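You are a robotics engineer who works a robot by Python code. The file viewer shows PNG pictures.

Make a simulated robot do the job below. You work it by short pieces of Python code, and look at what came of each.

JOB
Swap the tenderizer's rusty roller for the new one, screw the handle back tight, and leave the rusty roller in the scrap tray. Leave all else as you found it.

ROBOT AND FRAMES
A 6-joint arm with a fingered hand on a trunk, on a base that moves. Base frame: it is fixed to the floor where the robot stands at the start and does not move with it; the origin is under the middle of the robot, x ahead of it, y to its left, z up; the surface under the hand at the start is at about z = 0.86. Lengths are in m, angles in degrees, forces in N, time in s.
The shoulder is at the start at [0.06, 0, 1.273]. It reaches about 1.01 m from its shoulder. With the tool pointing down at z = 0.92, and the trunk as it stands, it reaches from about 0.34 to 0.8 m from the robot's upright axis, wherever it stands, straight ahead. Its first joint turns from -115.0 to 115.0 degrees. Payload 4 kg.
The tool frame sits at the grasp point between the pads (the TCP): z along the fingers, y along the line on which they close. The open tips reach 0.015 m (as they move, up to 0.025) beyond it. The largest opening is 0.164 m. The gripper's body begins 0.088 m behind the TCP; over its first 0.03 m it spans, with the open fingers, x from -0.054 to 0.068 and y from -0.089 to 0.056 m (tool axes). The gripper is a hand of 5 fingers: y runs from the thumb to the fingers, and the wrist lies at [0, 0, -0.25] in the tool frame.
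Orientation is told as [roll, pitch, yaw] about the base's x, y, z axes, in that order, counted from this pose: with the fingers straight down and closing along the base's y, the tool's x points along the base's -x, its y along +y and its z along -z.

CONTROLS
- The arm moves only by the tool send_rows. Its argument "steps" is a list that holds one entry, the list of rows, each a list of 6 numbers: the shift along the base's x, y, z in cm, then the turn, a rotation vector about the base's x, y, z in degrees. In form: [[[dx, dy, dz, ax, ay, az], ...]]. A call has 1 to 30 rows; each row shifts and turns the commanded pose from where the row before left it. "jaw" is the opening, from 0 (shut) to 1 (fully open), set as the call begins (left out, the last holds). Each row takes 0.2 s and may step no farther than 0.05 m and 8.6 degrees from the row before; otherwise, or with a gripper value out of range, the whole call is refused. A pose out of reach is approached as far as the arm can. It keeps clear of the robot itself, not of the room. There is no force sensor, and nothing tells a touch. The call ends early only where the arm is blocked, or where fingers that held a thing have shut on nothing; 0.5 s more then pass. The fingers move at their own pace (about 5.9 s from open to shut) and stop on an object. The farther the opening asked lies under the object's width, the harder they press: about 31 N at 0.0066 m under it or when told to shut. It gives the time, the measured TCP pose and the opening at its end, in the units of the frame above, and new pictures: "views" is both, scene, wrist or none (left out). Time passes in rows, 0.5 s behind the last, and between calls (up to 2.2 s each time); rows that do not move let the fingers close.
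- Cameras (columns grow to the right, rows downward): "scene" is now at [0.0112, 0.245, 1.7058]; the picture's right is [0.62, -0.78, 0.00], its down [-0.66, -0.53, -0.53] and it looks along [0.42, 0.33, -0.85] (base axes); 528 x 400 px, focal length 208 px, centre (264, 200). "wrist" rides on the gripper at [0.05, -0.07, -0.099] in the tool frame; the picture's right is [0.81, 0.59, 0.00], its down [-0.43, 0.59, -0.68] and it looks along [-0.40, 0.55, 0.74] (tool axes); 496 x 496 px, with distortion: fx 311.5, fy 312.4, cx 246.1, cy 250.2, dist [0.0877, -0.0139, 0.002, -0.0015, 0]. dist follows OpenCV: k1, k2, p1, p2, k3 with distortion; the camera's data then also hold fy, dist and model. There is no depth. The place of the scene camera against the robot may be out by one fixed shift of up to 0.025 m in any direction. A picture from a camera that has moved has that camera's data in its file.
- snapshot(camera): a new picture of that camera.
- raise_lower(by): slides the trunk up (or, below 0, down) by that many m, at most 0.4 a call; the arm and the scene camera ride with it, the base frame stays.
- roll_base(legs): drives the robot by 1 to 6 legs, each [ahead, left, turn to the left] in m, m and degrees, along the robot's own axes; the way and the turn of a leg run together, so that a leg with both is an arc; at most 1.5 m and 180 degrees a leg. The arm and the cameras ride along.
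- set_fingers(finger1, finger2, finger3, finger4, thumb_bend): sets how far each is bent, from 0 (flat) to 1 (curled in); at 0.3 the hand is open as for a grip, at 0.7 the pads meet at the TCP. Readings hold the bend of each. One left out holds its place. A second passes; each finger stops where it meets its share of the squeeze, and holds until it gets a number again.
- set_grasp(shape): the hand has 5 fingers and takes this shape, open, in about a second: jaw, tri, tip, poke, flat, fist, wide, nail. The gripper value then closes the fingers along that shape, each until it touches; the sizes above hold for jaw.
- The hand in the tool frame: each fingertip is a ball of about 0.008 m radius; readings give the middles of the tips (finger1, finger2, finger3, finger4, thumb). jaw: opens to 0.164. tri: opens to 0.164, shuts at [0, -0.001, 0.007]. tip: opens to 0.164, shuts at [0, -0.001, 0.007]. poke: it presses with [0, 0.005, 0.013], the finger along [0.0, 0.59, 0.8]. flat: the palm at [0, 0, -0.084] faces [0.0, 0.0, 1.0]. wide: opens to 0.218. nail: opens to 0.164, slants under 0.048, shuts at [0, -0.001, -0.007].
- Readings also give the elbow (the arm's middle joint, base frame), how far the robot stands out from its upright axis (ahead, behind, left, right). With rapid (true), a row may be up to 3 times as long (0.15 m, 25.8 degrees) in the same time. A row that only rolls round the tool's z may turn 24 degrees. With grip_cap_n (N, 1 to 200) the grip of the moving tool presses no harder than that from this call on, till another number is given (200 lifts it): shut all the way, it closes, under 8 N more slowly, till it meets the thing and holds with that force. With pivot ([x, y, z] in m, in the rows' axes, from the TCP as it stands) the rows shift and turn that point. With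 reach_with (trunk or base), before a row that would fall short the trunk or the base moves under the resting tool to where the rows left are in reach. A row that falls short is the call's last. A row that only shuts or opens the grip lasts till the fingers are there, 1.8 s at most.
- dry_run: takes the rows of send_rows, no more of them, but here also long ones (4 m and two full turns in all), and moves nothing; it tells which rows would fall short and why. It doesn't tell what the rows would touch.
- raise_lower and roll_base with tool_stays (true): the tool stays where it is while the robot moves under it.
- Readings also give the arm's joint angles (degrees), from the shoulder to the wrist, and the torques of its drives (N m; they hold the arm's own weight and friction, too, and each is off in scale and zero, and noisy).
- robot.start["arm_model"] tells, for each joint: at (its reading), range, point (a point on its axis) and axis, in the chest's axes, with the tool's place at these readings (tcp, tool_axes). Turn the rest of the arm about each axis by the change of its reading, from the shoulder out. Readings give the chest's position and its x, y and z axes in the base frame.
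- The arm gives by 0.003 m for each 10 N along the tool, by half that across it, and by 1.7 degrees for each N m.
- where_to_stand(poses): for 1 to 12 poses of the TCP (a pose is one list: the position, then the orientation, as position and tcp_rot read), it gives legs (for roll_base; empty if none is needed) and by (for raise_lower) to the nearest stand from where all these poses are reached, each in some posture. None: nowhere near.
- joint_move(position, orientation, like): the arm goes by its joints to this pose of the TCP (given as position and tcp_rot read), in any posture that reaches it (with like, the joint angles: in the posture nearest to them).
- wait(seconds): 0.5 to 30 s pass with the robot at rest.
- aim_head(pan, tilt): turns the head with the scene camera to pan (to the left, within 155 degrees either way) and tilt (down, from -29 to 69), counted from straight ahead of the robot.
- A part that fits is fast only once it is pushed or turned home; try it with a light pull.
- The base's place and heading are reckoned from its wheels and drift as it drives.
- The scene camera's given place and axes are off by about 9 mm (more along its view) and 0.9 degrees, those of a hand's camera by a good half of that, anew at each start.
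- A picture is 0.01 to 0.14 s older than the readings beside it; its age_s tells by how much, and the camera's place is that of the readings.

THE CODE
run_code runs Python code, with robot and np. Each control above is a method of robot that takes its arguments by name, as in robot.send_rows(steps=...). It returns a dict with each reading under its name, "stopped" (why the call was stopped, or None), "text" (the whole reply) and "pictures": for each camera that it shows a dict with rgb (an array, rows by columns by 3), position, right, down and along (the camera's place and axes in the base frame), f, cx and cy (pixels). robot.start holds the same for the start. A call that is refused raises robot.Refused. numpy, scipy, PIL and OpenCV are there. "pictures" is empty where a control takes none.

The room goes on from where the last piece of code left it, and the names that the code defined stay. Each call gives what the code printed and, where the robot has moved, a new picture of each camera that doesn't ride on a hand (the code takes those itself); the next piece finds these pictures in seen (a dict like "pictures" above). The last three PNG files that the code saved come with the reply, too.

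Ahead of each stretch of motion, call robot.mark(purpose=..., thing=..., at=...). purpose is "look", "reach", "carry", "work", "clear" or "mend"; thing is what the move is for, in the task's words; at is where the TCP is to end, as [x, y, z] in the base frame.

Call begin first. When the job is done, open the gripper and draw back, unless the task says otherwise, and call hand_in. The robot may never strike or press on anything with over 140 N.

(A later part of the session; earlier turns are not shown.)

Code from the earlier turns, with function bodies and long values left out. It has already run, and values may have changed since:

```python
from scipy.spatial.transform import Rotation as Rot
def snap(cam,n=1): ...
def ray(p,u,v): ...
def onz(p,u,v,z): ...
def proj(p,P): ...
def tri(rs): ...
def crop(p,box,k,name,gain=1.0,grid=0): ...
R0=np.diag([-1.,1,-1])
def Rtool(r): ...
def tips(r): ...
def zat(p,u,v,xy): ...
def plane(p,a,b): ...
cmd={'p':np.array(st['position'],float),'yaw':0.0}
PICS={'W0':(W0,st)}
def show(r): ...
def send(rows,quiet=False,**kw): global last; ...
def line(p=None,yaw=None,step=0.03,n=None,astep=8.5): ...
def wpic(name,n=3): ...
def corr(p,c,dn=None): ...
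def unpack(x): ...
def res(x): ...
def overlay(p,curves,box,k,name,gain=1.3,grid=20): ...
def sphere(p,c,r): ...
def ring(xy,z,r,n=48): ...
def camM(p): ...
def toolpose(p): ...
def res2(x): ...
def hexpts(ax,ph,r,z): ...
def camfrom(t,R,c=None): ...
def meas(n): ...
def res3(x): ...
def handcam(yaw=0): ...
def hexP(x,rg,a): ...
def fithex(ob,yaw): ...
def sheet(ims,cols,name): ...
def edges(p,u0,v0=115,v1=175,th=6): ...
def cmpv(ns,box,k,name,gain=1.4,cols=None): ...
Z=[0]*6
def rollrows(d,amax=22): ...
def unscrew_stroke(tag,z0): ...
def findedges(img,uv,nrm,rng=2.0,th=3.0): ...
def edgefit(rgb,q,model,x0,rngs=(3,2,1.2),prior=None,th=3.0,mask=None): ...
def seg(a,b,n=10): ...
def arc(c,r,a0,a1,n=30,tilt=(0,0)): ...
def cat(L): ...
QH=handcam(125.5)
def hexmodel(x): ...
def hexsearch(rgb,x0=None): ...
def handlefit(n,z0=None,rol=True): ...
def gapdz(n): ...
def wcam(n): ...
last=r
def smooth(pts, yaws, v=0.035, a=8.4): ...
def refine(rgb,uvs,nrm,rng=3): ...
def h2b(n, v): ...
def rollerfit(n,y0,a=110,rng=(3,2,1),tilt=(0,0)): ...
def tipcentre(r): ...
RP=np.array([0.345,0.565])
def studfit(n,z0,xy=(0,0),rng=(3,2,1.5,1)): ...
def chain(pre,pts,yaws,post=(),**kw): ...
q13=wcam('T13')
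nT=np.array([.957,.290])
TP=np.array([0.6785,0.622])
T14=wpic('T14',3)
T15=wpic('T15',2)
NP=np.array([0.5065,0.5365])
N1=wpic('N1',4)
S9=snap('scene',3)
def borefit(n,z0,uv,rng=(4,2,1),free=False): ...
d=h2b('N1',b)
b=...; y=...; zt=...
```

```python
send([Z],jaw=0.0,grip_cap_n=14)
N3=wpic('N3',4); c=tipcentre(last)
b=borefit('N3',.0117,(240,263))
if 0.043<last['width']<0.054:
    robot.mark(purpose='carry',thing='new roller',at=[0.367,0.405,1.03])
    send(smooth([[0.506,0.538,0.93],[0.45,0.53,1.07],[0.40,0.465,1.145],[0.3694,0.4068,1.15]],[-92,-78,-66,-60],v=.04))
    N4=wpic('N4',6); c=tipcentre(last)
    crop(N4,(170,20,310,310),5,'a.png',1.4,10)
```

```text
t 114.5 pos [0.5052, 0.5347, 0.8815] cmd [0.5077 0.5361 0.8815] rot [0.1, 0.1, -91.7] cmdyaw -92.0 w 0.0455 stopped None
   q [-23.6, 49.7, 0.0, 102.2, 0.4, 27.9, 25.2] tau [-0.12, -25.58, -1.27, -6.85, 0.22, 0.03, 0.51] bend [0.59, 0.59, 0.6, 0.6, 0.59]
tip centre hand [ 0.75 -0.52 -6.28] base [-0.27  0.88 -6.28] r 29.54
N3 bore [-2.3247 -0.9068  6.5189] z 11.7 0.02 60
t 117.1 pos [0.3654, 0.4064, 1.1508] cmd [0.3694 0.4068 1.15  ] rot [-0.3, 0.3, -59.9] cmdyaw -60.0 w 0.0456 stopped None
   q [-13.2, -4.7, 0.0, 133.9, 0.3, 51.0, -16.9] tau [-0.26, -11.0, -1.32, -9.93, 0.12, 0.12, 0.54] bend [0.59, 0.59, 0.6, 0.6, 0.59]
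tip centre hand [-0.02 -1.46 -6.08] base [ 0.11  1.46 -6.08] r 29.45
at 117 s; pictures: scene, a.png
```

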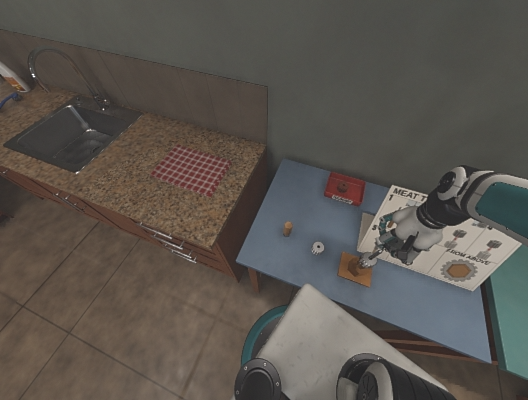

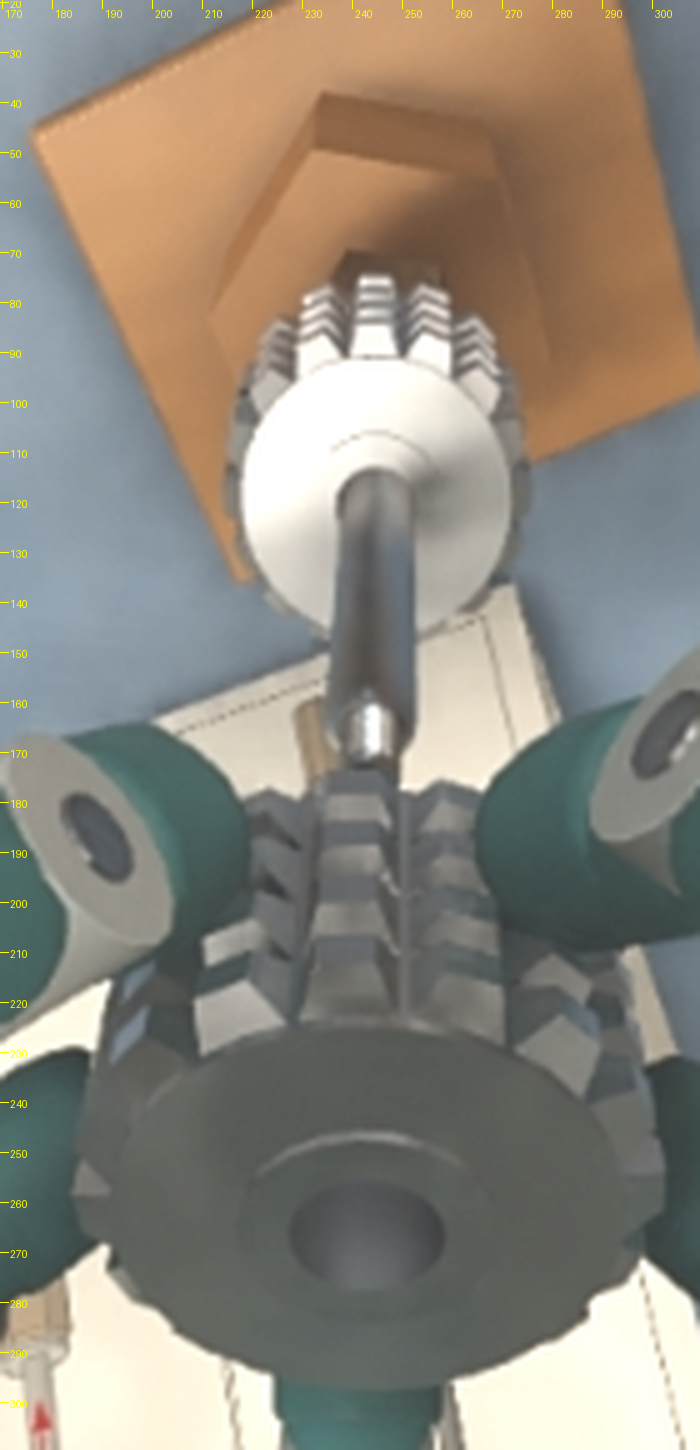

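```python
RB=.0064
for n,uv in (('T5',(239,263)),('T6',(239,263)),('T12',(243,260.5)),('T13',(243,260.5)),('N2',(238,263)),('N3',(243,266)),('N4',(243,266.5))):
    borefit(n,.011,uv,free=True); tipcentre(PICS[n][1])
borefit('N1',-.05,(243,184.5),free=True); print(meas('N1')[0],meas('N2')[0])
def shaftfit(n,zlo,zhi,x=0,y0=0):
    def model(w):
        L=[]
        for sgn in(-1,1):
            L.append(seg(np.array([x+.0004,w[0]+sgn*w[2],zlo]),np.array([x+.0004,w[1]+sgn*w[2],zhi]),25))
        return cat(L)
    w,E,m,k=edgefit(PICS[n][0]['rgb'],QH,model,[y0,y0,.006],(3,2,1)); print(n,'shaft y lo, hi, r',w*1000,round(m,2),k); return w
def lowfit(n,ztop,xy=(0,0),a=100):
    z0=ztop-meas(n)[0][2]
    w,E,m,k=edgefit(PICS[n][0]['rgb'],QH,lambda w:arc([w[0],w[1],z0],w[2],-a,a,60),[*xy,.021],(3,2,1)); print(n,'lower roller',w*1000,round(z0*1000,1),round(m,2),k); return w
for n in ('T12','N4'):
    zt=meas(n)[0][2]; print(meas(n)[0],Rot.from_matrix(meas(n)[1]@R0).as_euler('xyz',degrees=True))
    w=lowfit(n,1.0043,(-.002,0)); shaftfit(n,1.006-zt,1.064-zt,w[0],w[1])
shaftfit('T5',1.042-1.1337,1.068-1.1337,0,.001)
cmpv(['T12','N4'],(200,80,290,290),6,'a.png',1.3)
```

```text
T5 bore [-1.1438  0.6507 10.8865] 0.07 57
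tip centre hand [-0.93  1.2  -5.86] base [ 0.79 -1.23 -5.87] r 29.44
T6 bore [-1.7472  0.723  10.5317] 0.02 60
tip centre hand [-0.87  0.71 -5.94] base [ 0.8  -0.78 -5.94] r 29.32
T12 bore [-2.9662 -0.799   7.6084] 0.02 60
tip centre hand [-2.07 -1.08 -5.92] base [ 2.15  0.89 -5.92] r 29.36
T13 bore [-2.8693 -0.8085  7.7357] 0.03 60
tip centre hand [-1.93 -1.08 -5.96] base [ 1.98  0.91 -5.97] r 29.28
N2 bore [ 0.771   0.8449 12.707 ] 0.02 60
tip centre hand [-0.08  0.14 -6.68] base [-0.01 -0.15 -6.68] r 42.99
N3 bore [-0.6134 -0.9417 13.3388] 0.01 60
tip centre hand [ 0.75 -0.52 -6.28] base [-0.27  0.88 -6.28] r 29.54
N4 bore [-0.0405 -1.149  13.8163] 0.02 58
tip centre hand [-0.02 -1.46 -6.08] base [ 0.11  1.46 -6.08] r 29.45
N1 bore [ -1.3739  -0.2901 -50.2023] 0.02 60
[0.5034 0.5353 0.9446] [0.5051 0.5354 0.8828]
[0.3675 0.4064 1.1292] [ -0.0536   0.1461 -59.7601]
T12 lower roller [-1.5626  1.1224 21.0479] -124.9 0.11 53
T12 shaft y lo, hi, r [0.9624 0.6745 5.7849] 0.1 46
[0.3652 0.4072 1.1517] [ -0.2752   0.2698 -59.8352]
N4 lower roller [-3.5663  0.5451 21.0492] -147.4 0.14 60
N4 shaft y lo, hi, r [0.2397 0.2145 5.7499] 0.08 48
T5 shaft y lo, hi, r [1.1751 0.9096 5.755 ] 0.13 50
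at 117 s; pictures: a.png
```

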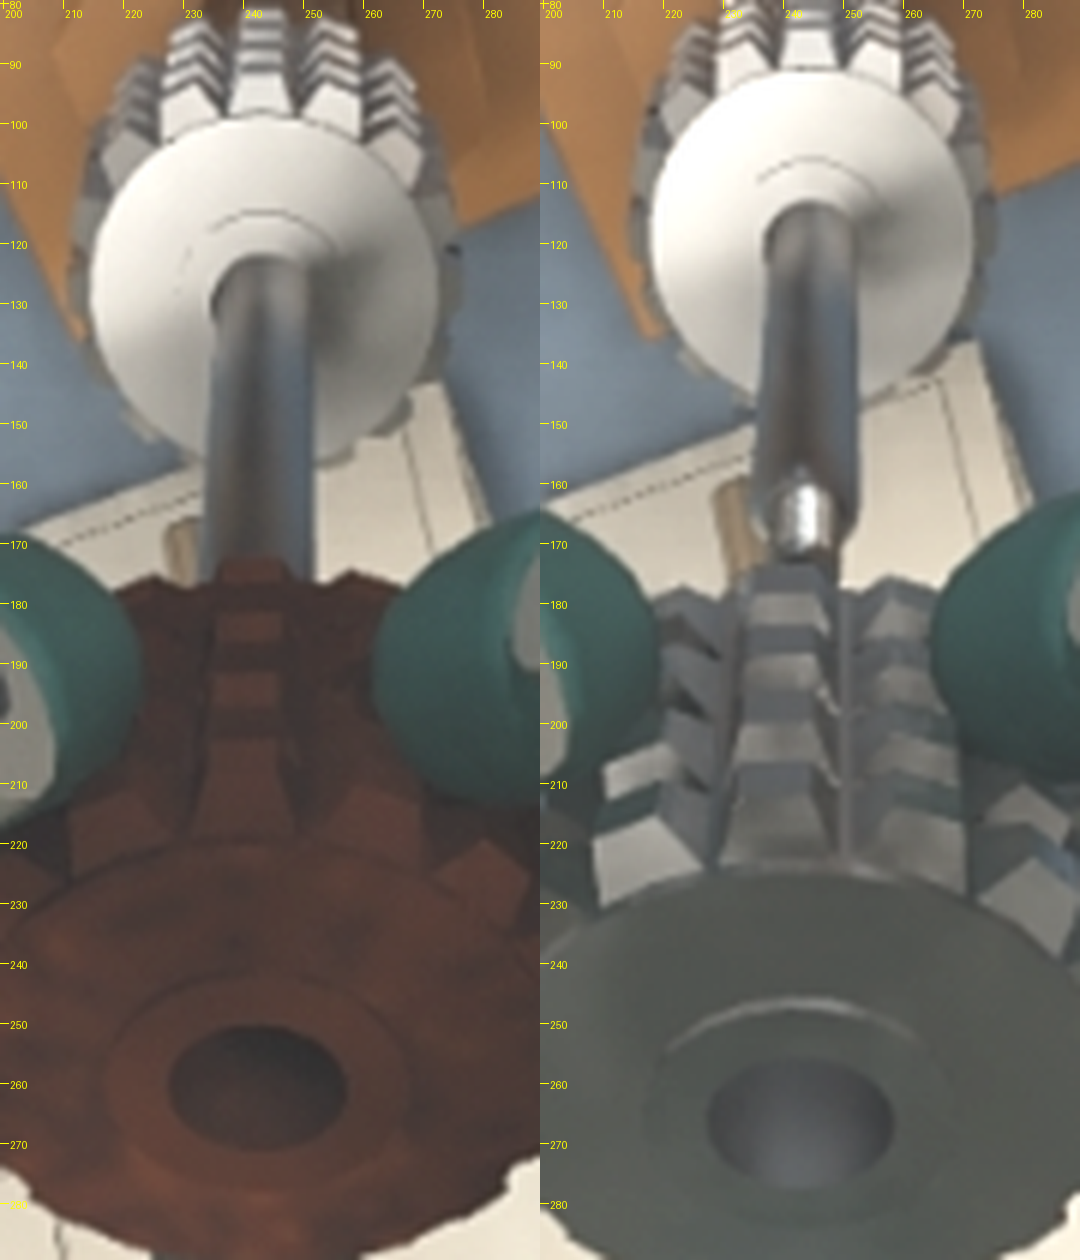

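```python
print(onz(QH,243.5,172.5,1.087-1.1517)*1000, onz(QH,243.5,195,1.087-1.1312)*1000,onz(QH,243.5,190,1.087-1.1312)*1000,onz(QH,243,120.8,1.039-1.1312)*1000)
d=h2b('N4',[-.0028,.0014,0]); tgt=cmd['p'][:2]+d[:2]
send(smooth([[*tgt,1.128],[*tgt,1.1135]],[-60,-60],v=.016))
N5=wpic('N5',6); zt=meas('N5')[0][2]; print(meas('N5')[0],Rot.from_matrix(meas('N5')[1]@R0).as_euler('xyz',degrees=True))
b=borefit('N5',.013,(243,266.5),free=True); tipcentre(last)
w=lowfit('N5',1.0043,(0,-.001)); s=shaftfit('N5',1.006-zt,1.05-zt,w[0],w[1])
crop(N5,(170,40,310,310),5,'a.png',1.4,10)
```

```text
[ -1.3733   0.0545 -64.7   ] [ -3.5292  -0.3058 -44.2   ] [ -0.3552  -0.3209 -44.2   ] [ 17.7819   0.7487 -92.2   ]
t 118.0 pos [0.3702, 0.4042, 1.1142] cmd [0.3721 0.4051 1.1135] rot [-0.3, 0.3, -60.0] cmdyaw -60.0 w 0.0456 stopped None
   q [-12.8, 0.2, 0.0, 135.2, 0.3, 45.0, -17.2] tau [-0.3, -12.68, -1.03, -8.87, 0.15, 0.07, 0.57] bend [0.59, 0.59, 0.6, 0.6, 0.59]
[0.37   0.4045 1.1147] [ -0.3194   0.2726 -59.8898]
N5 bore [-0.041  -1.0746 13.773 ] 0.02 58
tip centre hand [ 0.73 -0.51 -6.14] base [-0.72  0.59 -6.13] r 29.54
N5 lower roller [ 1.1555 -0.9424 21.0148] -110.4 0.1 55
N5 shaft y lo, hi, r [-0.3912 -1.5017  5.4924] 0.38 48
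at 118 s; pictures: scene, a.png
```

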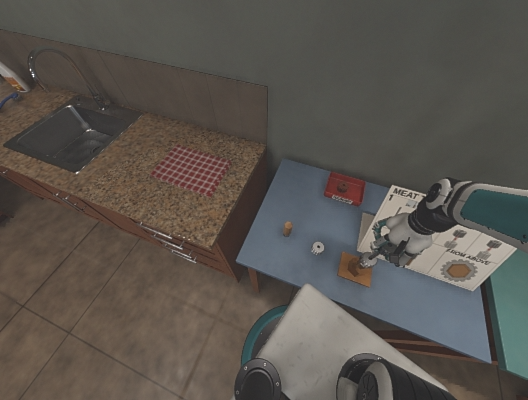

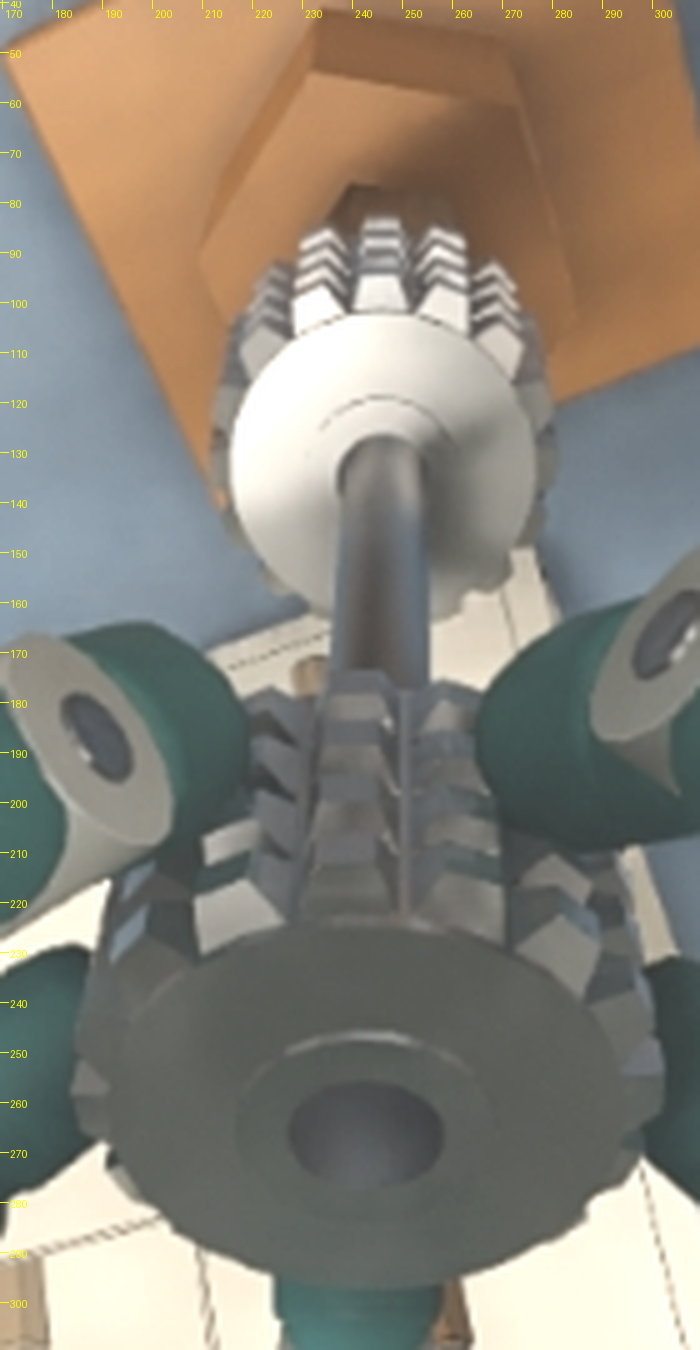

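```python
robot.mark(purpose='carry',thing='new roller onto the shaft',at=[0.369,0.405,1.027])
send([[0,0,-d,0,0,0] for d in (.4,.3,.3,.3)])
N6=wpic('N6',3); b6=borefit('N6',.013,(243,266.5),free=True); lag=meas('N6')[0][2]-cmd['p'][2]; print('lag',lag)
if lag<.0035 and abs(b6[2]-b[2])<.001:
    send([[0,0,-d,0,0,0] for d in (.4,.4,.4,.4)])
    N7=wpic('N7',3); b7=borefit('N7',.013,(243,266.5),free=True); lag=meas('N7')[0][2]-cmd['p'][2]; print('lag',lag)
    lowfit('N7',1.0043,(0,-.001),a=90)
    cmpv(['N6','N7'],(170,40,310,310),4,'a.png')
else: cmpv(['N5','N6'],(170,40,310,310),4,'a.png')
```

```text
t 119.2 pos [0.3698, 0.4045, 1.1027] cmd [0.3721 0.4051 1.1005] rot [-0.3, 0.2, -60.1] cmdyaw -60.0 w 0.0456 stopped None
   q [-12.8, 1.7, 0.0, 135.7, 0.3, 42.9, -17.3] tau [-0.45, -12.95, -1.39, -8.63, 0.13, 0.05, 0.56] bend [0.59, 0.59, 0.6, 0.6, 0.59]
N6 bore [-0.5414 -1.0726 13.2754] 0.01 60
lag 0.0019866421518337507
t 120.4 pos [0.3696, 0.4041, 1.0961] cmd [0.3721 0.4051 1.0845] rot [0.0, 0.3, -60.1] cmdyaw -60.0 w 0.046 stopped None
   q [-12.7, 3.0, 0.0, 135.9, 0.5, 41.3, -17.5] tau [0.04, -4.87, -1.43, -2.98, 0.32, -0.18, 0.47] bend [0.6, 0.59, 0.6, 0.61, 0.59]
N7 bore [-2.2878 -0.9875 13.4697] 0.13 60
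lag 0.011503415192135602
N7 lower roller [ 2.2265 -1.2387 21.0022] -91.7 0.27 56
at 120 s; pictures: scene, a.png
```

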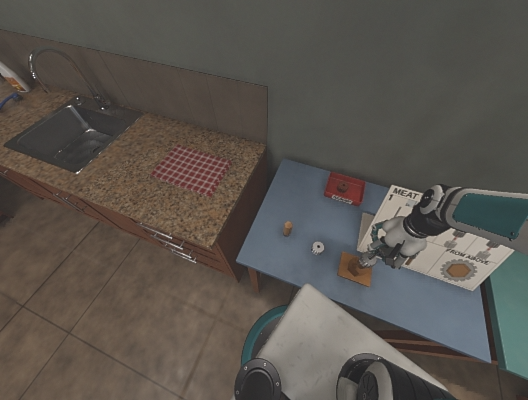

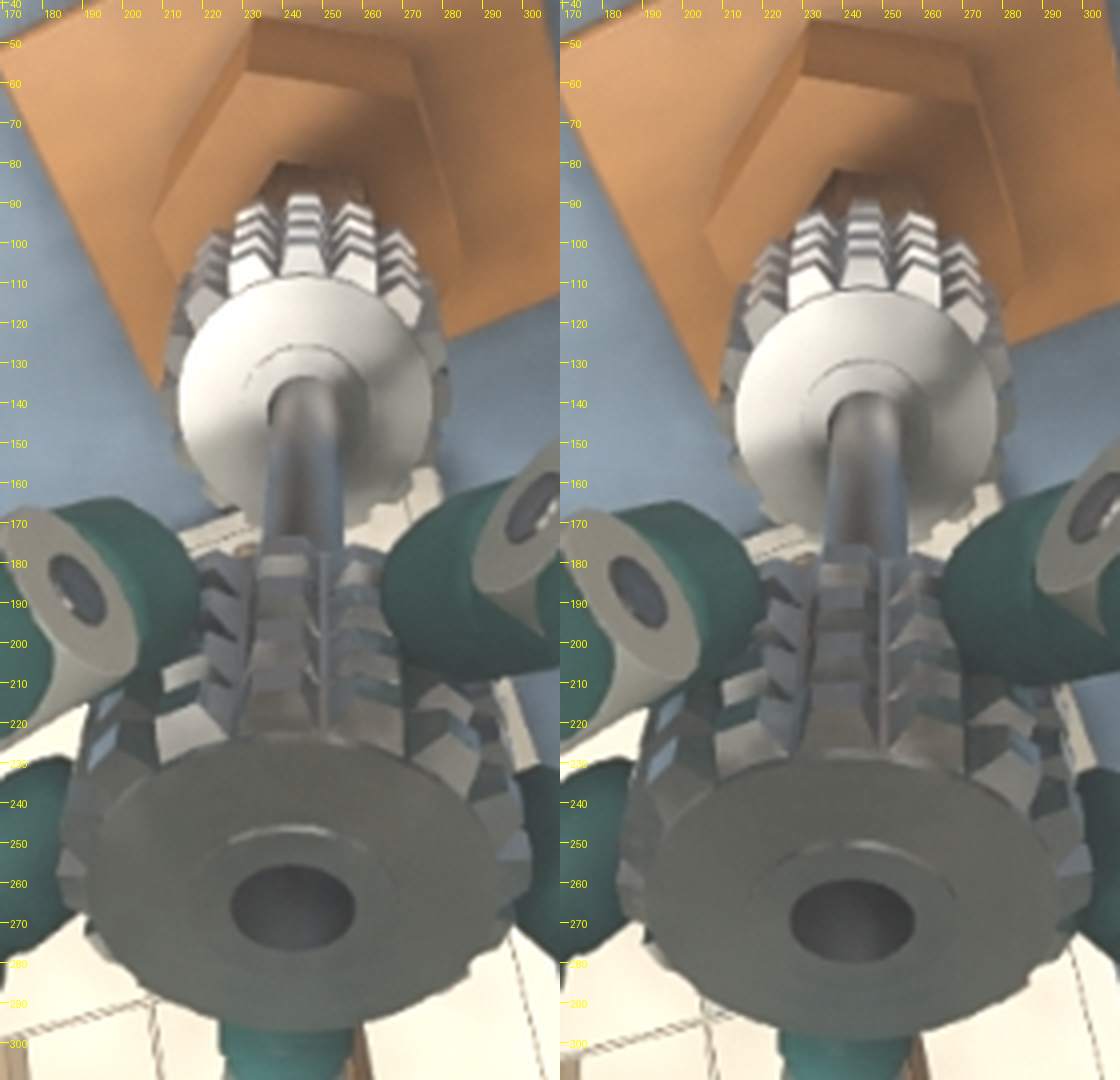

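```python
robot.mark(purpose='mend',thing='new roller onto the shaft',at=[0.368,0.404,1.096])
send([[0,0,.75,0,0,0],[-.2,0,.2,0,0,0]])
N8=wpic('N8',4); b8=borefit('N8',.013,(243,267),free=True); lag=meas('N8')[0][2]-cmd['p'][2]; print('lag',lag,meas('N8')[0])
lowfit('N6',1.0043,(0,-.001),a=90); lowfit('N8',1.0043,(0,-.001),a=90); tipcentre(last)
for p in (N6,N7,N8): print(edges(p,242,168,180),edges(p,242,218,232),edges(p,242,290,305))
cmpv(['N6','N8'],(170,40,310,310),4,'a.png')
```

```text
t 121.2 pos [0.3665, 0.4031, 1.0952] cmd [0.3701 0.4051 1.094 ] rot [-0.3, 0.1, -59.8] cmdyaw -60.0 w 0.046 stopped None
   q [-13.0, 2.1, 0.0, 136.5, 0.3, 41.7, -17.1] tau [-0.05, -12.91, -1.48, -8.36, 0.14, 0.08, 0.53] bend [0.59, 0.59, 0.6, 0.61, 0.59]
N8 bore [-1.2005 -1.1998 13.2564] 0.06 60
lag 0.0014019089457564249 [0.3667 0.4044 1.0954]
N6 lower roller [ 1.6942 -0.9762 20.9539] -98.2 0.22 54
N8 lower roller [-0.5561 -1.0428 20.6126] -91.1 0.22 56
tip centre hand [ 0.09 -1.24 -5.98] base [-0.01  1.24 -5.98] r 29.46
[(173.48, 29)] [(222.44, 14), (224.83, 9)] [(297.44, 11)]
[(175.58, 13)] [(226.5, 21), (229.22, 19)] [(299.45, 7)]
[(174.37, 10)] [(224.03, 9), (226.45, 21)] [(297.83, 8)]
at 121 s; pictures: scene, a.png
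```

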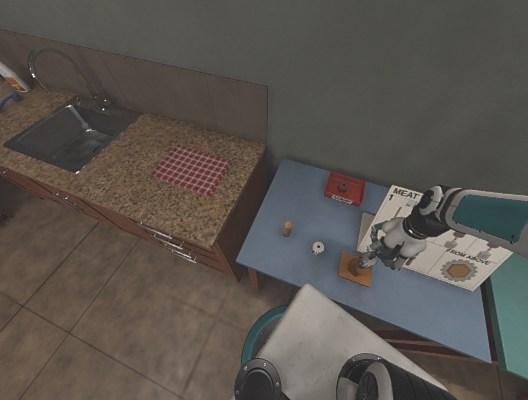

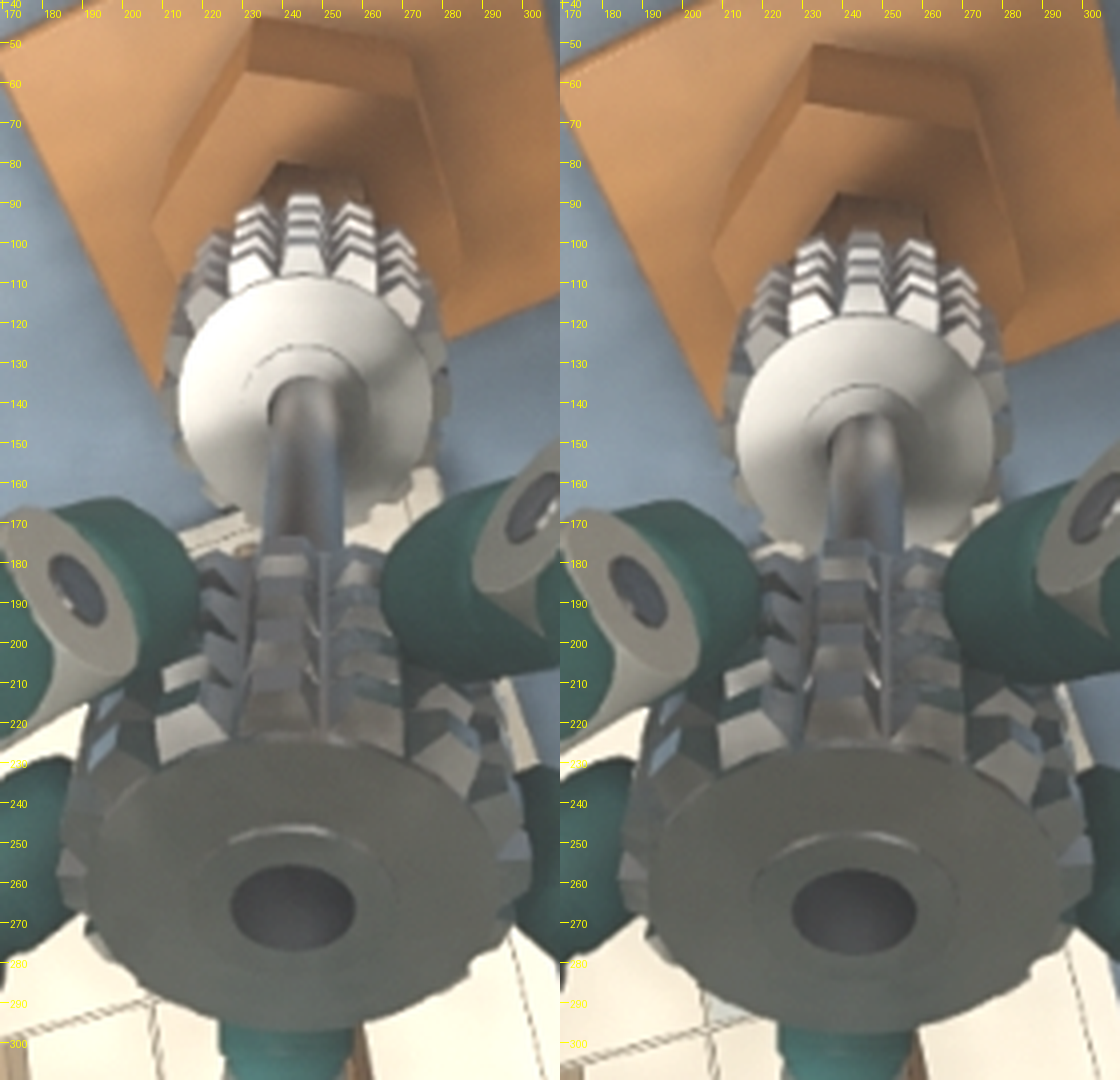

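```python
robot.mark(purpose='carry',thing='new roller onto the shaft',at=[0.367,0.404,1.027])
send([[0,0,-.25,0,0,0]]*2)
N9=wpic('N9',3); b9=borefit('N9',.013,(243,267),free=True); lag=meas('N9')[0][2]-cmd['p'][2]; print('lag',lag,meas('N9')[0])
for p in (N8,N9): print(edges(p,242,168,180),edges(p,242,218,232),edges(p,242,290,305))
```

```text
t 121.8 pos [0.3674, 0.4044, 1.0901] cmd [0.3701 0.4051 1.089 ] rot [-0.2, 0.2, -60.0] cmdyaw -60.0 w 0.046 stopped None
   q [-12.8, 2.9, 0.0, 136.6, 0.3, 40.8, -17.3] tau [0.19, -12.87, -1.27, -8.22, 0.21, 0.13, 0.51] bend [0.59, 0.59, 0.6, 0.61, 0.59]
N9 bore [-1.3187 -1.1985 13.1402] 0.12 60
lag 0.0013579478016640945 [0.3675 0.405  1.0904]
[(174.37, 10)] [(224.03, 9), (226.45, 21)] [(297.83, 8)]
[(174.46, 7)] [(224.0, 8), (226.48, 20)] [(297.79, 9)]
at 122 s; pictures: scene
```

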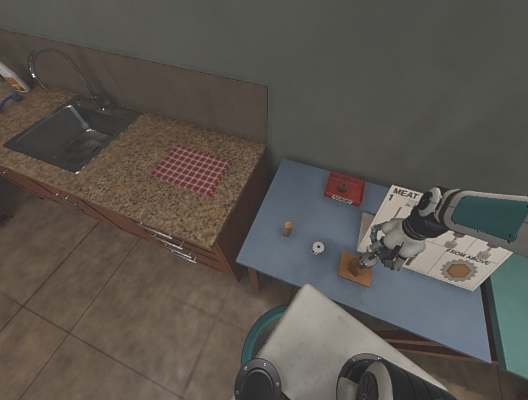

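```python
send([[0,0,-d,0,0,0] for d in (.6,.9,.9)])
lag=last['position'][2]-cmd['p'][2]
if lag<.004:
    send([[0,0,-d,0,0,0] for d in (.9,1.0,1.0,.7,.45)])
N10=wpic('N10',3); lag=meas('N10')[0][2]-cmd['p'][2]; print('lag',lag,meas('N10')[0])
for p in (N9,N10): print(edges(p,242,168,180),edges(p,242,218,232))
cmpv(['T10','N10'],(170,70,310,400),4,'a.png',1.5)
```

```text
t 123.0 pos [0.3677, 0.4058, 1.0675] cmd [0.3701 0.4051 1.065 ] rot [-0.3, 0.2, -59.8] cmdyaw -60.0 w 0.046 stopped None
   q [-13.0, 6.2, 0.0, 137.3, 0.3, 36.7, -17.1] tau [0.24, -13.74, -1.1, -7.35, 0.23, 0.23, 0.53] bend [0.59, 0.59, 0.6, 0.61, 0.59]
t 124.4 pos [0.3673, 0.4048, 1.0256] cmd [0.3701 0.4051 1.0245] rot [-0.3, 0.2, -59.8] cmdyaw -60.0 w 0.046 stopped None
   q [-13.0, 12.6, 0.0, 137.7, 0.4, 30.0, -17.2] tau [-0.15, -14.51, -1.42, -6.9, 0.22, 0.1, 0.55] bend [0.59, 0.59, 0.6, 0.61, 0.59]
lag 0.0014457689414018038 [0.3673 0.4048 1.0259]
[(174.46, 7)] [(224.0, 8), (226.48, 20)]
[(171.73, 50), (174.46, 44)] []
at 124 s; pictures: scene, a.png
```

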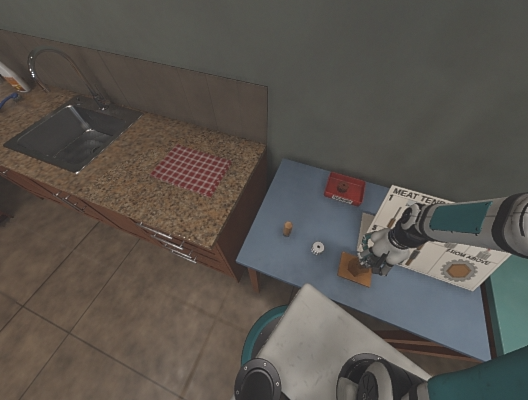

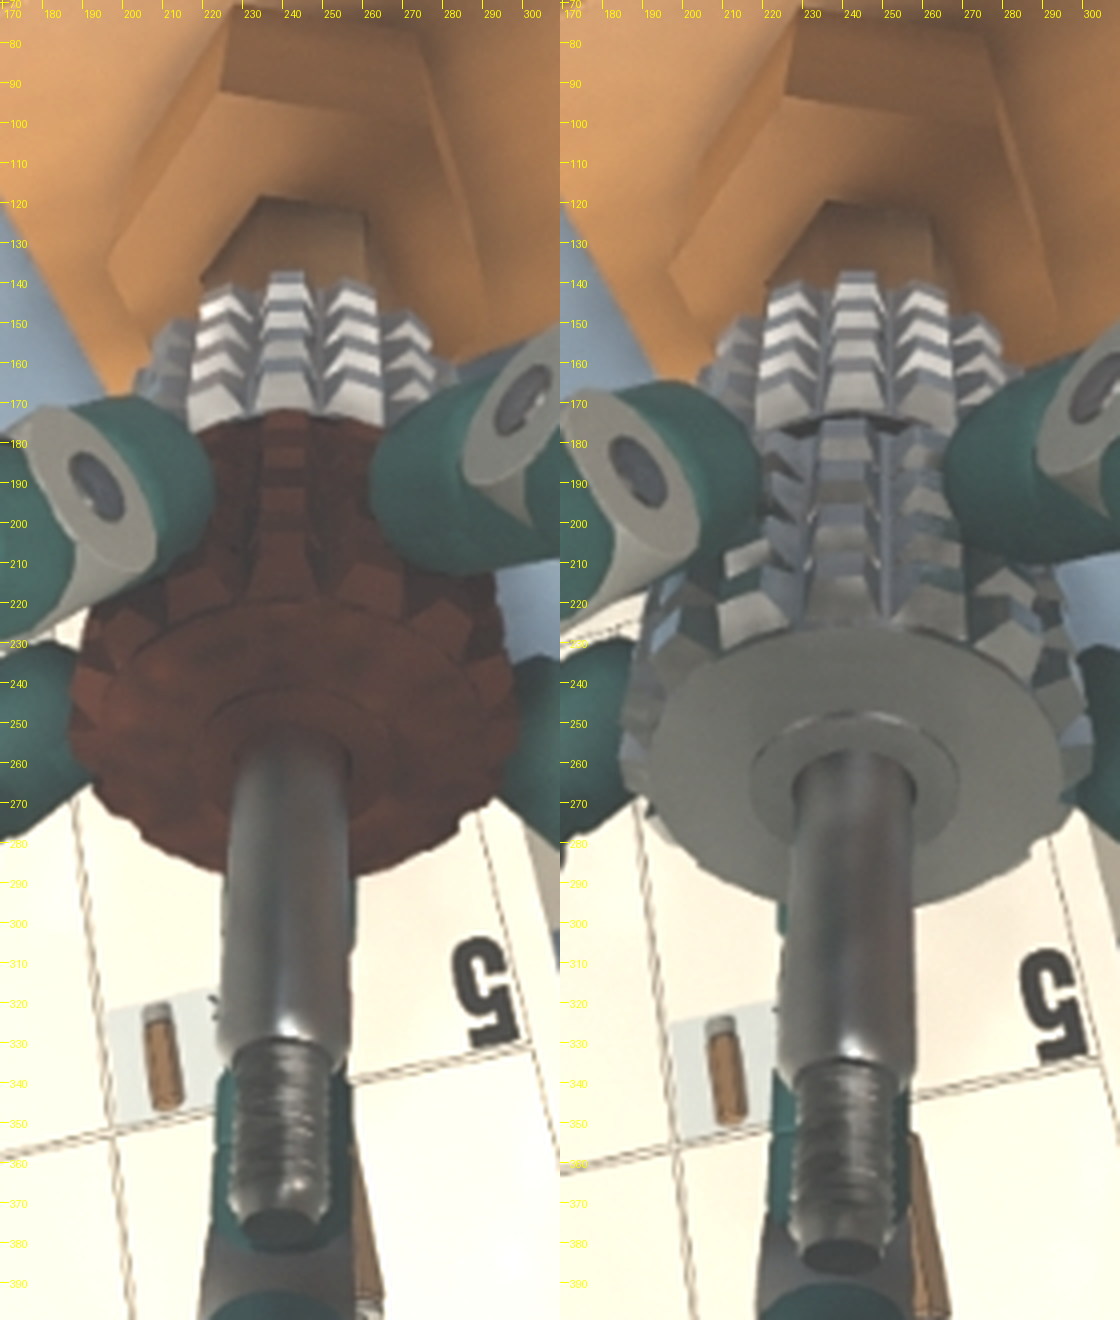

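```python
send([[0,0,-.25,0,0,0]])
N11=wpic('N11',3); print(edges(N11,242,168,180))
robot.mark(purpose='clear',thing='new roller',at=[0.367,0.405,1.115])
send([Z],jaw=0.43)
N12=wpic('N12',3); print(edges(N12,242,166,182))
cmpv(['N11','N12'],(170,70,310,400),4,'b.png',1.5)
if last['width']>.062:
    robot.mark(purpose='reach',thing='top roller',at=[0.344,0.563,0.883])
    a0=cmd['p'][:2].copy()
    send(smooth([[*a0,1.118],[0.356,0.515,1.11],[*RP,1.02],[0.3452,0.5642,0.94]],[-60]*4,v=.04))
    P1_=wpic('P1',4); zt=meas('P1')[0][2]
    b=borefit('P1',.8945-zt,proj(QH,[0,0,.8945-zt])[0],rng=(5,3,2,1)); print(h2b('P1',b)*1000)
    q=dict(QH);q['rgb']=P1_['rgb']; overlay(q,[(arc(b,.0064,-180,180,30)[0],'red')],(140,80,350,300),4,'a.png',1.5)
```

```text
t 124.8 pos [0.3672, 0.404, 1.0248] cmd [0.3701 0.4051 1.022 ] rot [-0.3, 0.3, -60.1] cmdyaw -60.0 w 0.046 stopped None
   q [-12.8, 12.9, 0.0, 137.8, 0.4, 29.6, -17.4] tau [0.07, -15.04, -1.25, -6.63, 0.17, 0.06, 0.51] bend [0.59, 0.59, 0.6, 0.61, 0.59]
[(173.88, 29)]
t 126.2 pos [0.3667, 0.404, 1.0254] cmd [0.3701 0.4051 1.022 ] rot [-0.3, 0.1, -59.9] cmdyaw -60.0 w 0.0721 stopped None
   q [-12.9, 12.9, 0.0, 137.7, 0.4, 29.6, -17.3] tau [0.14, -13.79, -1.37, -6.63, 0.16, 0.13, 0.47] bend [0.53, 0.53, 0.53, 0.53, 0.52]
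[(168.6, 7), (172.21, 16), (176.51, 7)]
t 129.0 pos [0.3437, 0.5636, 0.9409] cmd [0.3452 0.5642 0.94  ] rot [-0.2, 0.0, -59.9] cmdyaw -60.0 w 0.0723 stopped None
   q [-36.9, 30.8, 0.0, 128.4, 0.6, 20.8, 6.5] tau [0.18, -19.43, -1.36, -5.18, 0.22, 0.06, 0.49] bend [0.53, 0.53, 0.53, 0.53, 0.52]
P1 bore [-2.823   0.9232  6.4113] z -46.5 0.01 60
[  2.6018  -1.2228 -46.4594]
at 129 s; pictures: scene, b.png, a.png
```

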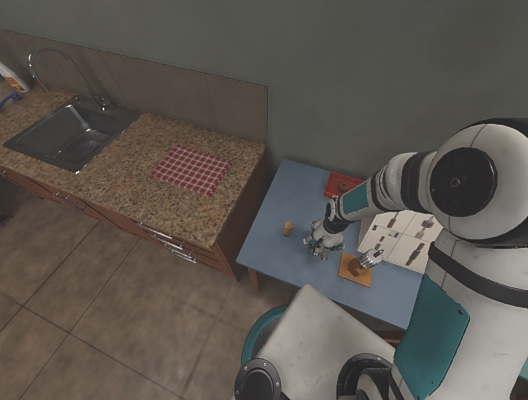

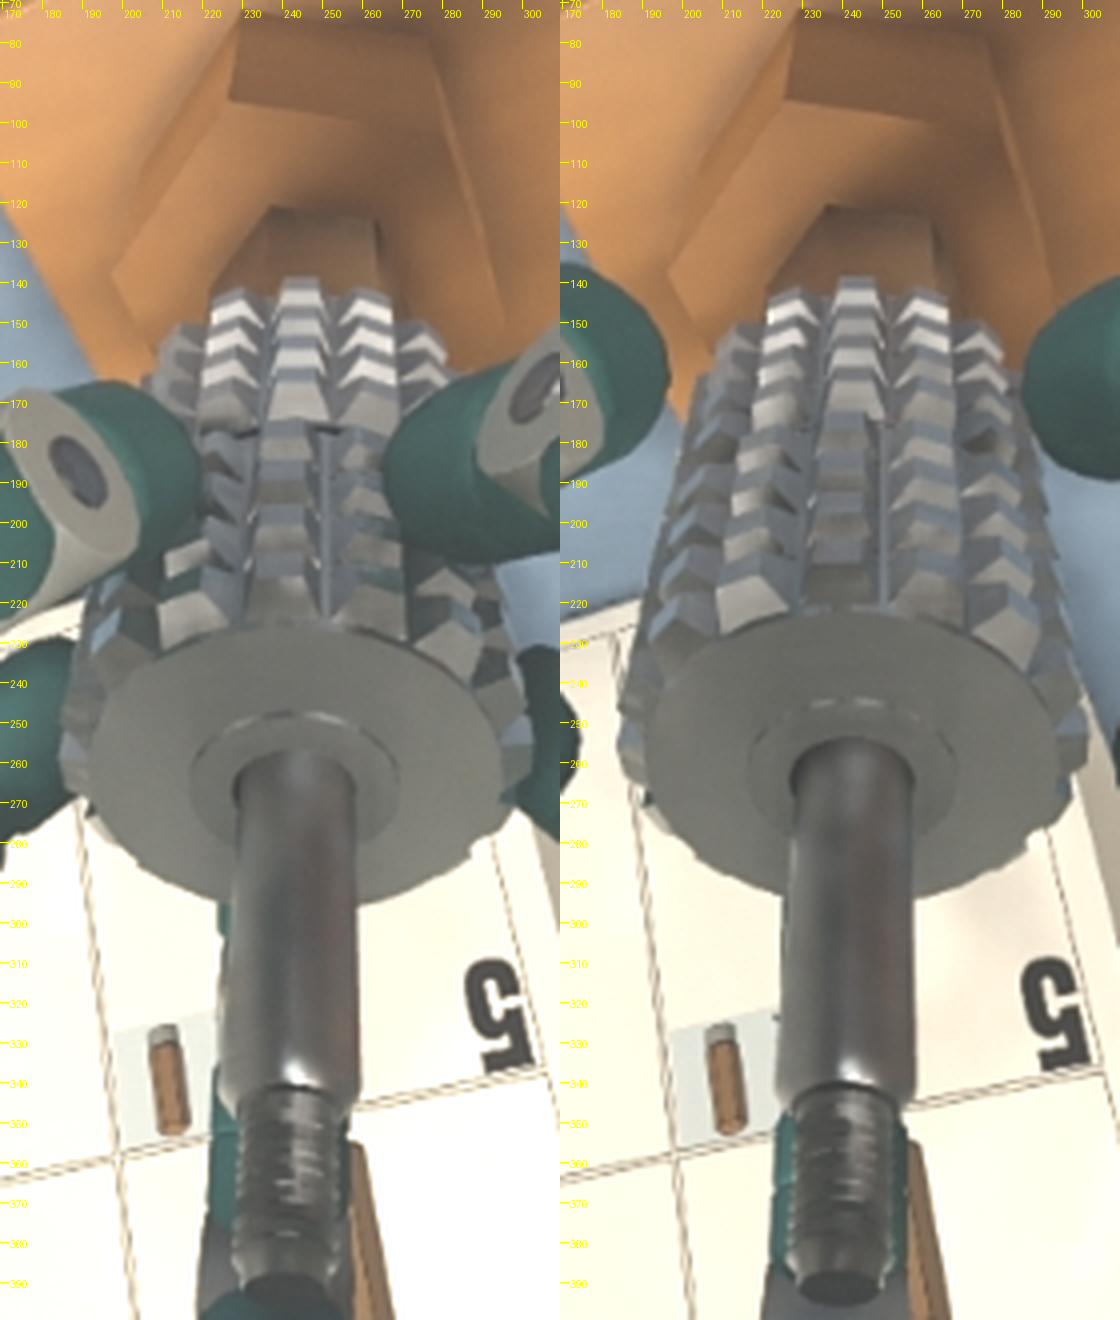

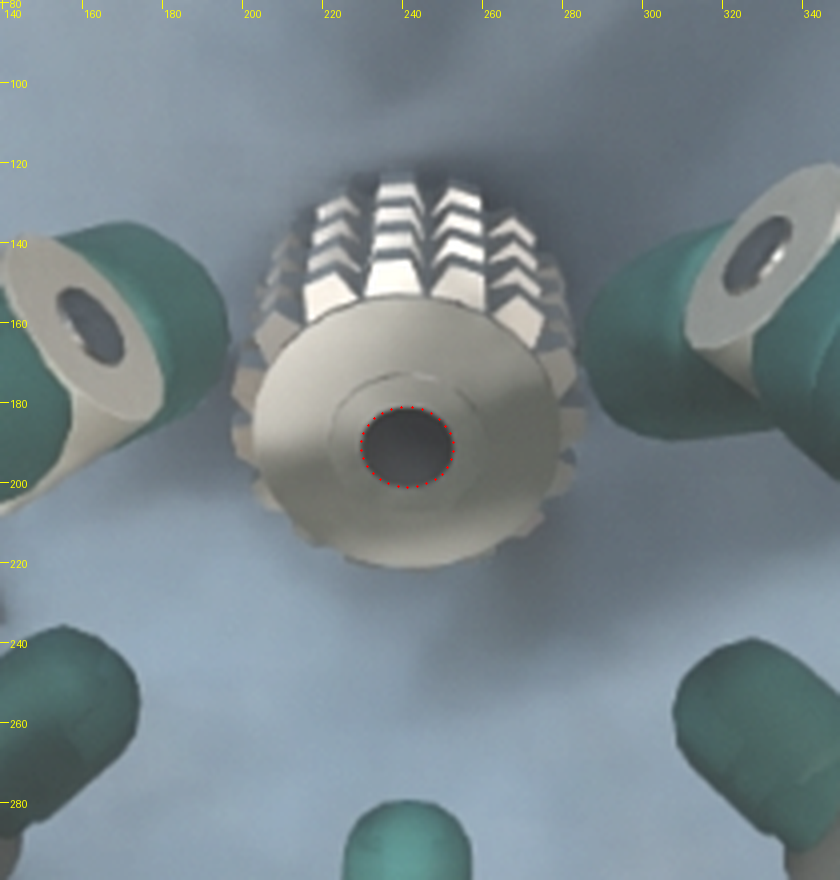

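```python
tgt=cmd['p'][:2]+[.0016,-.0012]
send(smooth([[*tgt,0.912],[*tgt,0.8818]],[-60,-60],v=.022))
P2=wpic('P2',3); b=borefit('P2',.012,(241,264),rng=(6,3,2,1),free=True)
if np.linalg.norm(b[:2])<.0035:
    send([Z],jaw=0.0,grip_cap_n=14)
    P3=wpic('P3',3); tipcentre(last); b=borefit('P3',.012,proj(QH,b)[0],rng=(6,3,2,1),free=True)
    if 0.043<last['width']<0.052:
        robot.mark(purpose='carry',thing='top roller back onto the shaft',at=[0.367,0.405,1.06])
        send(smooth([[*tgt,0.99],[0.356,0.505,1.12],[0.3697,0.4055,1.155]],[-60]*3,v=.04))
        P4=wpic('P4',6); c=tipcentre(last); zt=meas('P4')[0][2]; print(meas('P4')[0],Rot.from_matrix(meas('P4')[1]@R0).as_euler('xyz',degrees=True))
        b=borefit('P4',.012,proj(QH,b)[0],rng=(4,2,1),free=True)
        w=lowfit('P4',1.0387,(-.002,0)); s=shaftfit('P4',1.041-zt,1.069-zt,w[0],w[1])
        crop(P4,(170,40,310,310),5,'a.png',1.4,10)
```

```text
t 130.1 pos [0.3424, 0.5614, 0.8826] cmd [0.3468 0.563  0.8818] rot [-0.1, 0.1, -60.0] cmdyaw -60.0 w 0.0723 stopped None
   q [-36.7, 40.4, 0.0, 125.7, 0.8, 13.8, 6.1] tau [-0.16, -20.69, -1.43, -3.95, 0.11, 0.04, 0.54] bend [0.53, 0.53, 0.53, 0.53, 0.52]
P2 bore [-1.3061 -0.0303 12.872 ] 0.12 60
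t 132.1 pos [0.3436, 0.5612, 0.883] cmd [0.3468 0.563  0.8818] rot [-0.1, 0.0, -60.0] cmdyaw -60.0 w 0.0474 stopped None
   q [-36.6, 40.4, 0.0, 125.6, 0.8, 13.9, 6.0] tau [-0.15, -21.24, -1.46, -4.49, 0.14, 0.05, 0.53] bend [0.6, 0.6, 0.6, 0.6, 0.58]
tip centre hand [-0.08  0.81 -6.5 ] base [-0.01 -0.82 -6.5 ] r 29.59
P3 bore [-1.0426  0.3546 13.037 ] 0.01 60
t 134.6 pos [0.3651, 0.4046, 1.1573] cmd [0.3697 0.4055 1.155 ] rot [0.0, 0.3, -59.9] cmdyaw -60.0 w 0.0468 stopped None
   q [-12.9, -5.4, 0.0, 133.8, 0.4, 51.6, -17.2] tau [-0.32, -10.76, -1.32, -9.95, 0.17, 0.06, 0.53] bend [0.6, 0.6, 0.59, 0.6, 0.59]
tip centre hand [-0.57 -0.21 -6.34] base [ 0.57  0.18 -6.34] r 29.55
[0.3648 0.405  1.1574] [  0.0364   0.2608 -59.8391]
P4 bore [-0.4254  0.0033 13.6122] 0.1 57
P4 lower roller [-2.0363 -0.3402 21.222 ] -118.7 0.13 55
P4 shaft y lo, hi, r [-0.3186 -1.0506  5.7064] 0.25 50
at 135 s; pictures: scene, a.png
```

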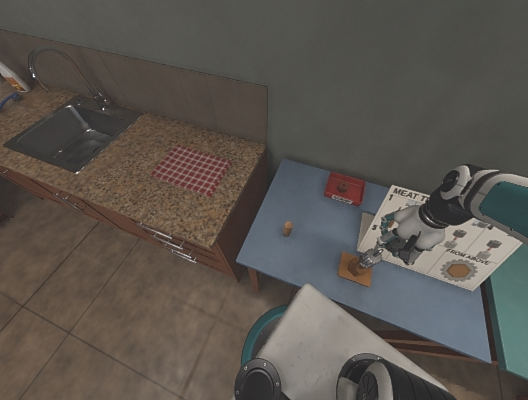

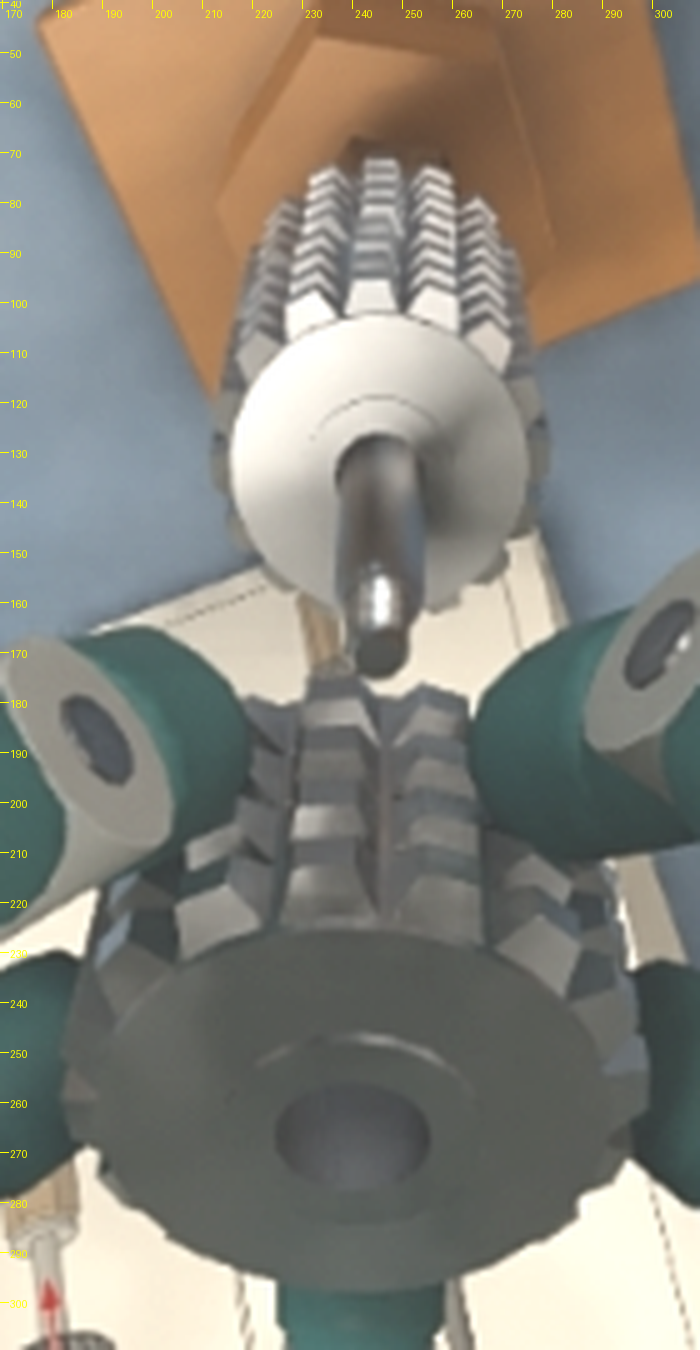

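```python
tgt=np.array([0.3692,0.4063])
send(smooth([[*tgt,1.13],[*tgt,1.113]],[-60,-60],v=.018)+[[0,0,-d,0,0,0] for d in (.4,.4,.4)])
P5=wpic('P5',6); zt=meas('P5')[0][2]; print(meas('P5')[0],'lag',zt-cmd['p'][2])
b=borefit('P5',.013,(240,266.5),free=True); tipcentre(last)
w=lowfit('P5',1.0387,(0,0),a=75)
def axisfit(n):  # the stand's boss, to follow the hand's real shift
    return edges(PICS[n][0],245,30,175,8)
print(axisfit('P5'))
cmpv(['N6','N8','P5'],(180,40,300,310),4,'a.png')
```

```text
t 136.2 pos [0.3658, 0.4063, 1.1027] cmd [0.3692 0.4063 1.101 ] rot [0.0, 0.1, -59.9] cmdyaw -60.0 w 0.0468 stopped None
   q [-13.2, 1.0, 0.0, 136.4, 0.2, 42.6, -16.8] tau [0.91, -11.63, -1.39, -9.22, 0.24, -0.01, 0.47] bend [0.6, 0.6, 0.59, 0.6, 0.59]
[0.3659 0.407  1.103 ] lag 0.002018824322861601
P5 bore [-0.7636  0.0282 13.2825] 0.01 60
tip centre hand [-0.57 -0.21 -6.34] base [ 0.58  0.16 -6.34] r 29.55
P5 lower roller [ 0.324   0.3732 20.6583] -64.3 0.28 52
[(44.56, 14), (49.18, 12), (64.46, 28), (92.71, 64), (95.66, 59), (99.58, 56), (101.25, 37), (103.49, 60), (105.69, 28), (109.34, 19), (113.22, 17), (116.46, 42), (119.12, 21), (121.62, 16), (124.69, 21), (127.48, 22), (132.41, 16), (135.61, 46), (155.54, 12), (162.37, 25), (166.73, 9)]
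at 136 s; pictures: scene, a.png
```

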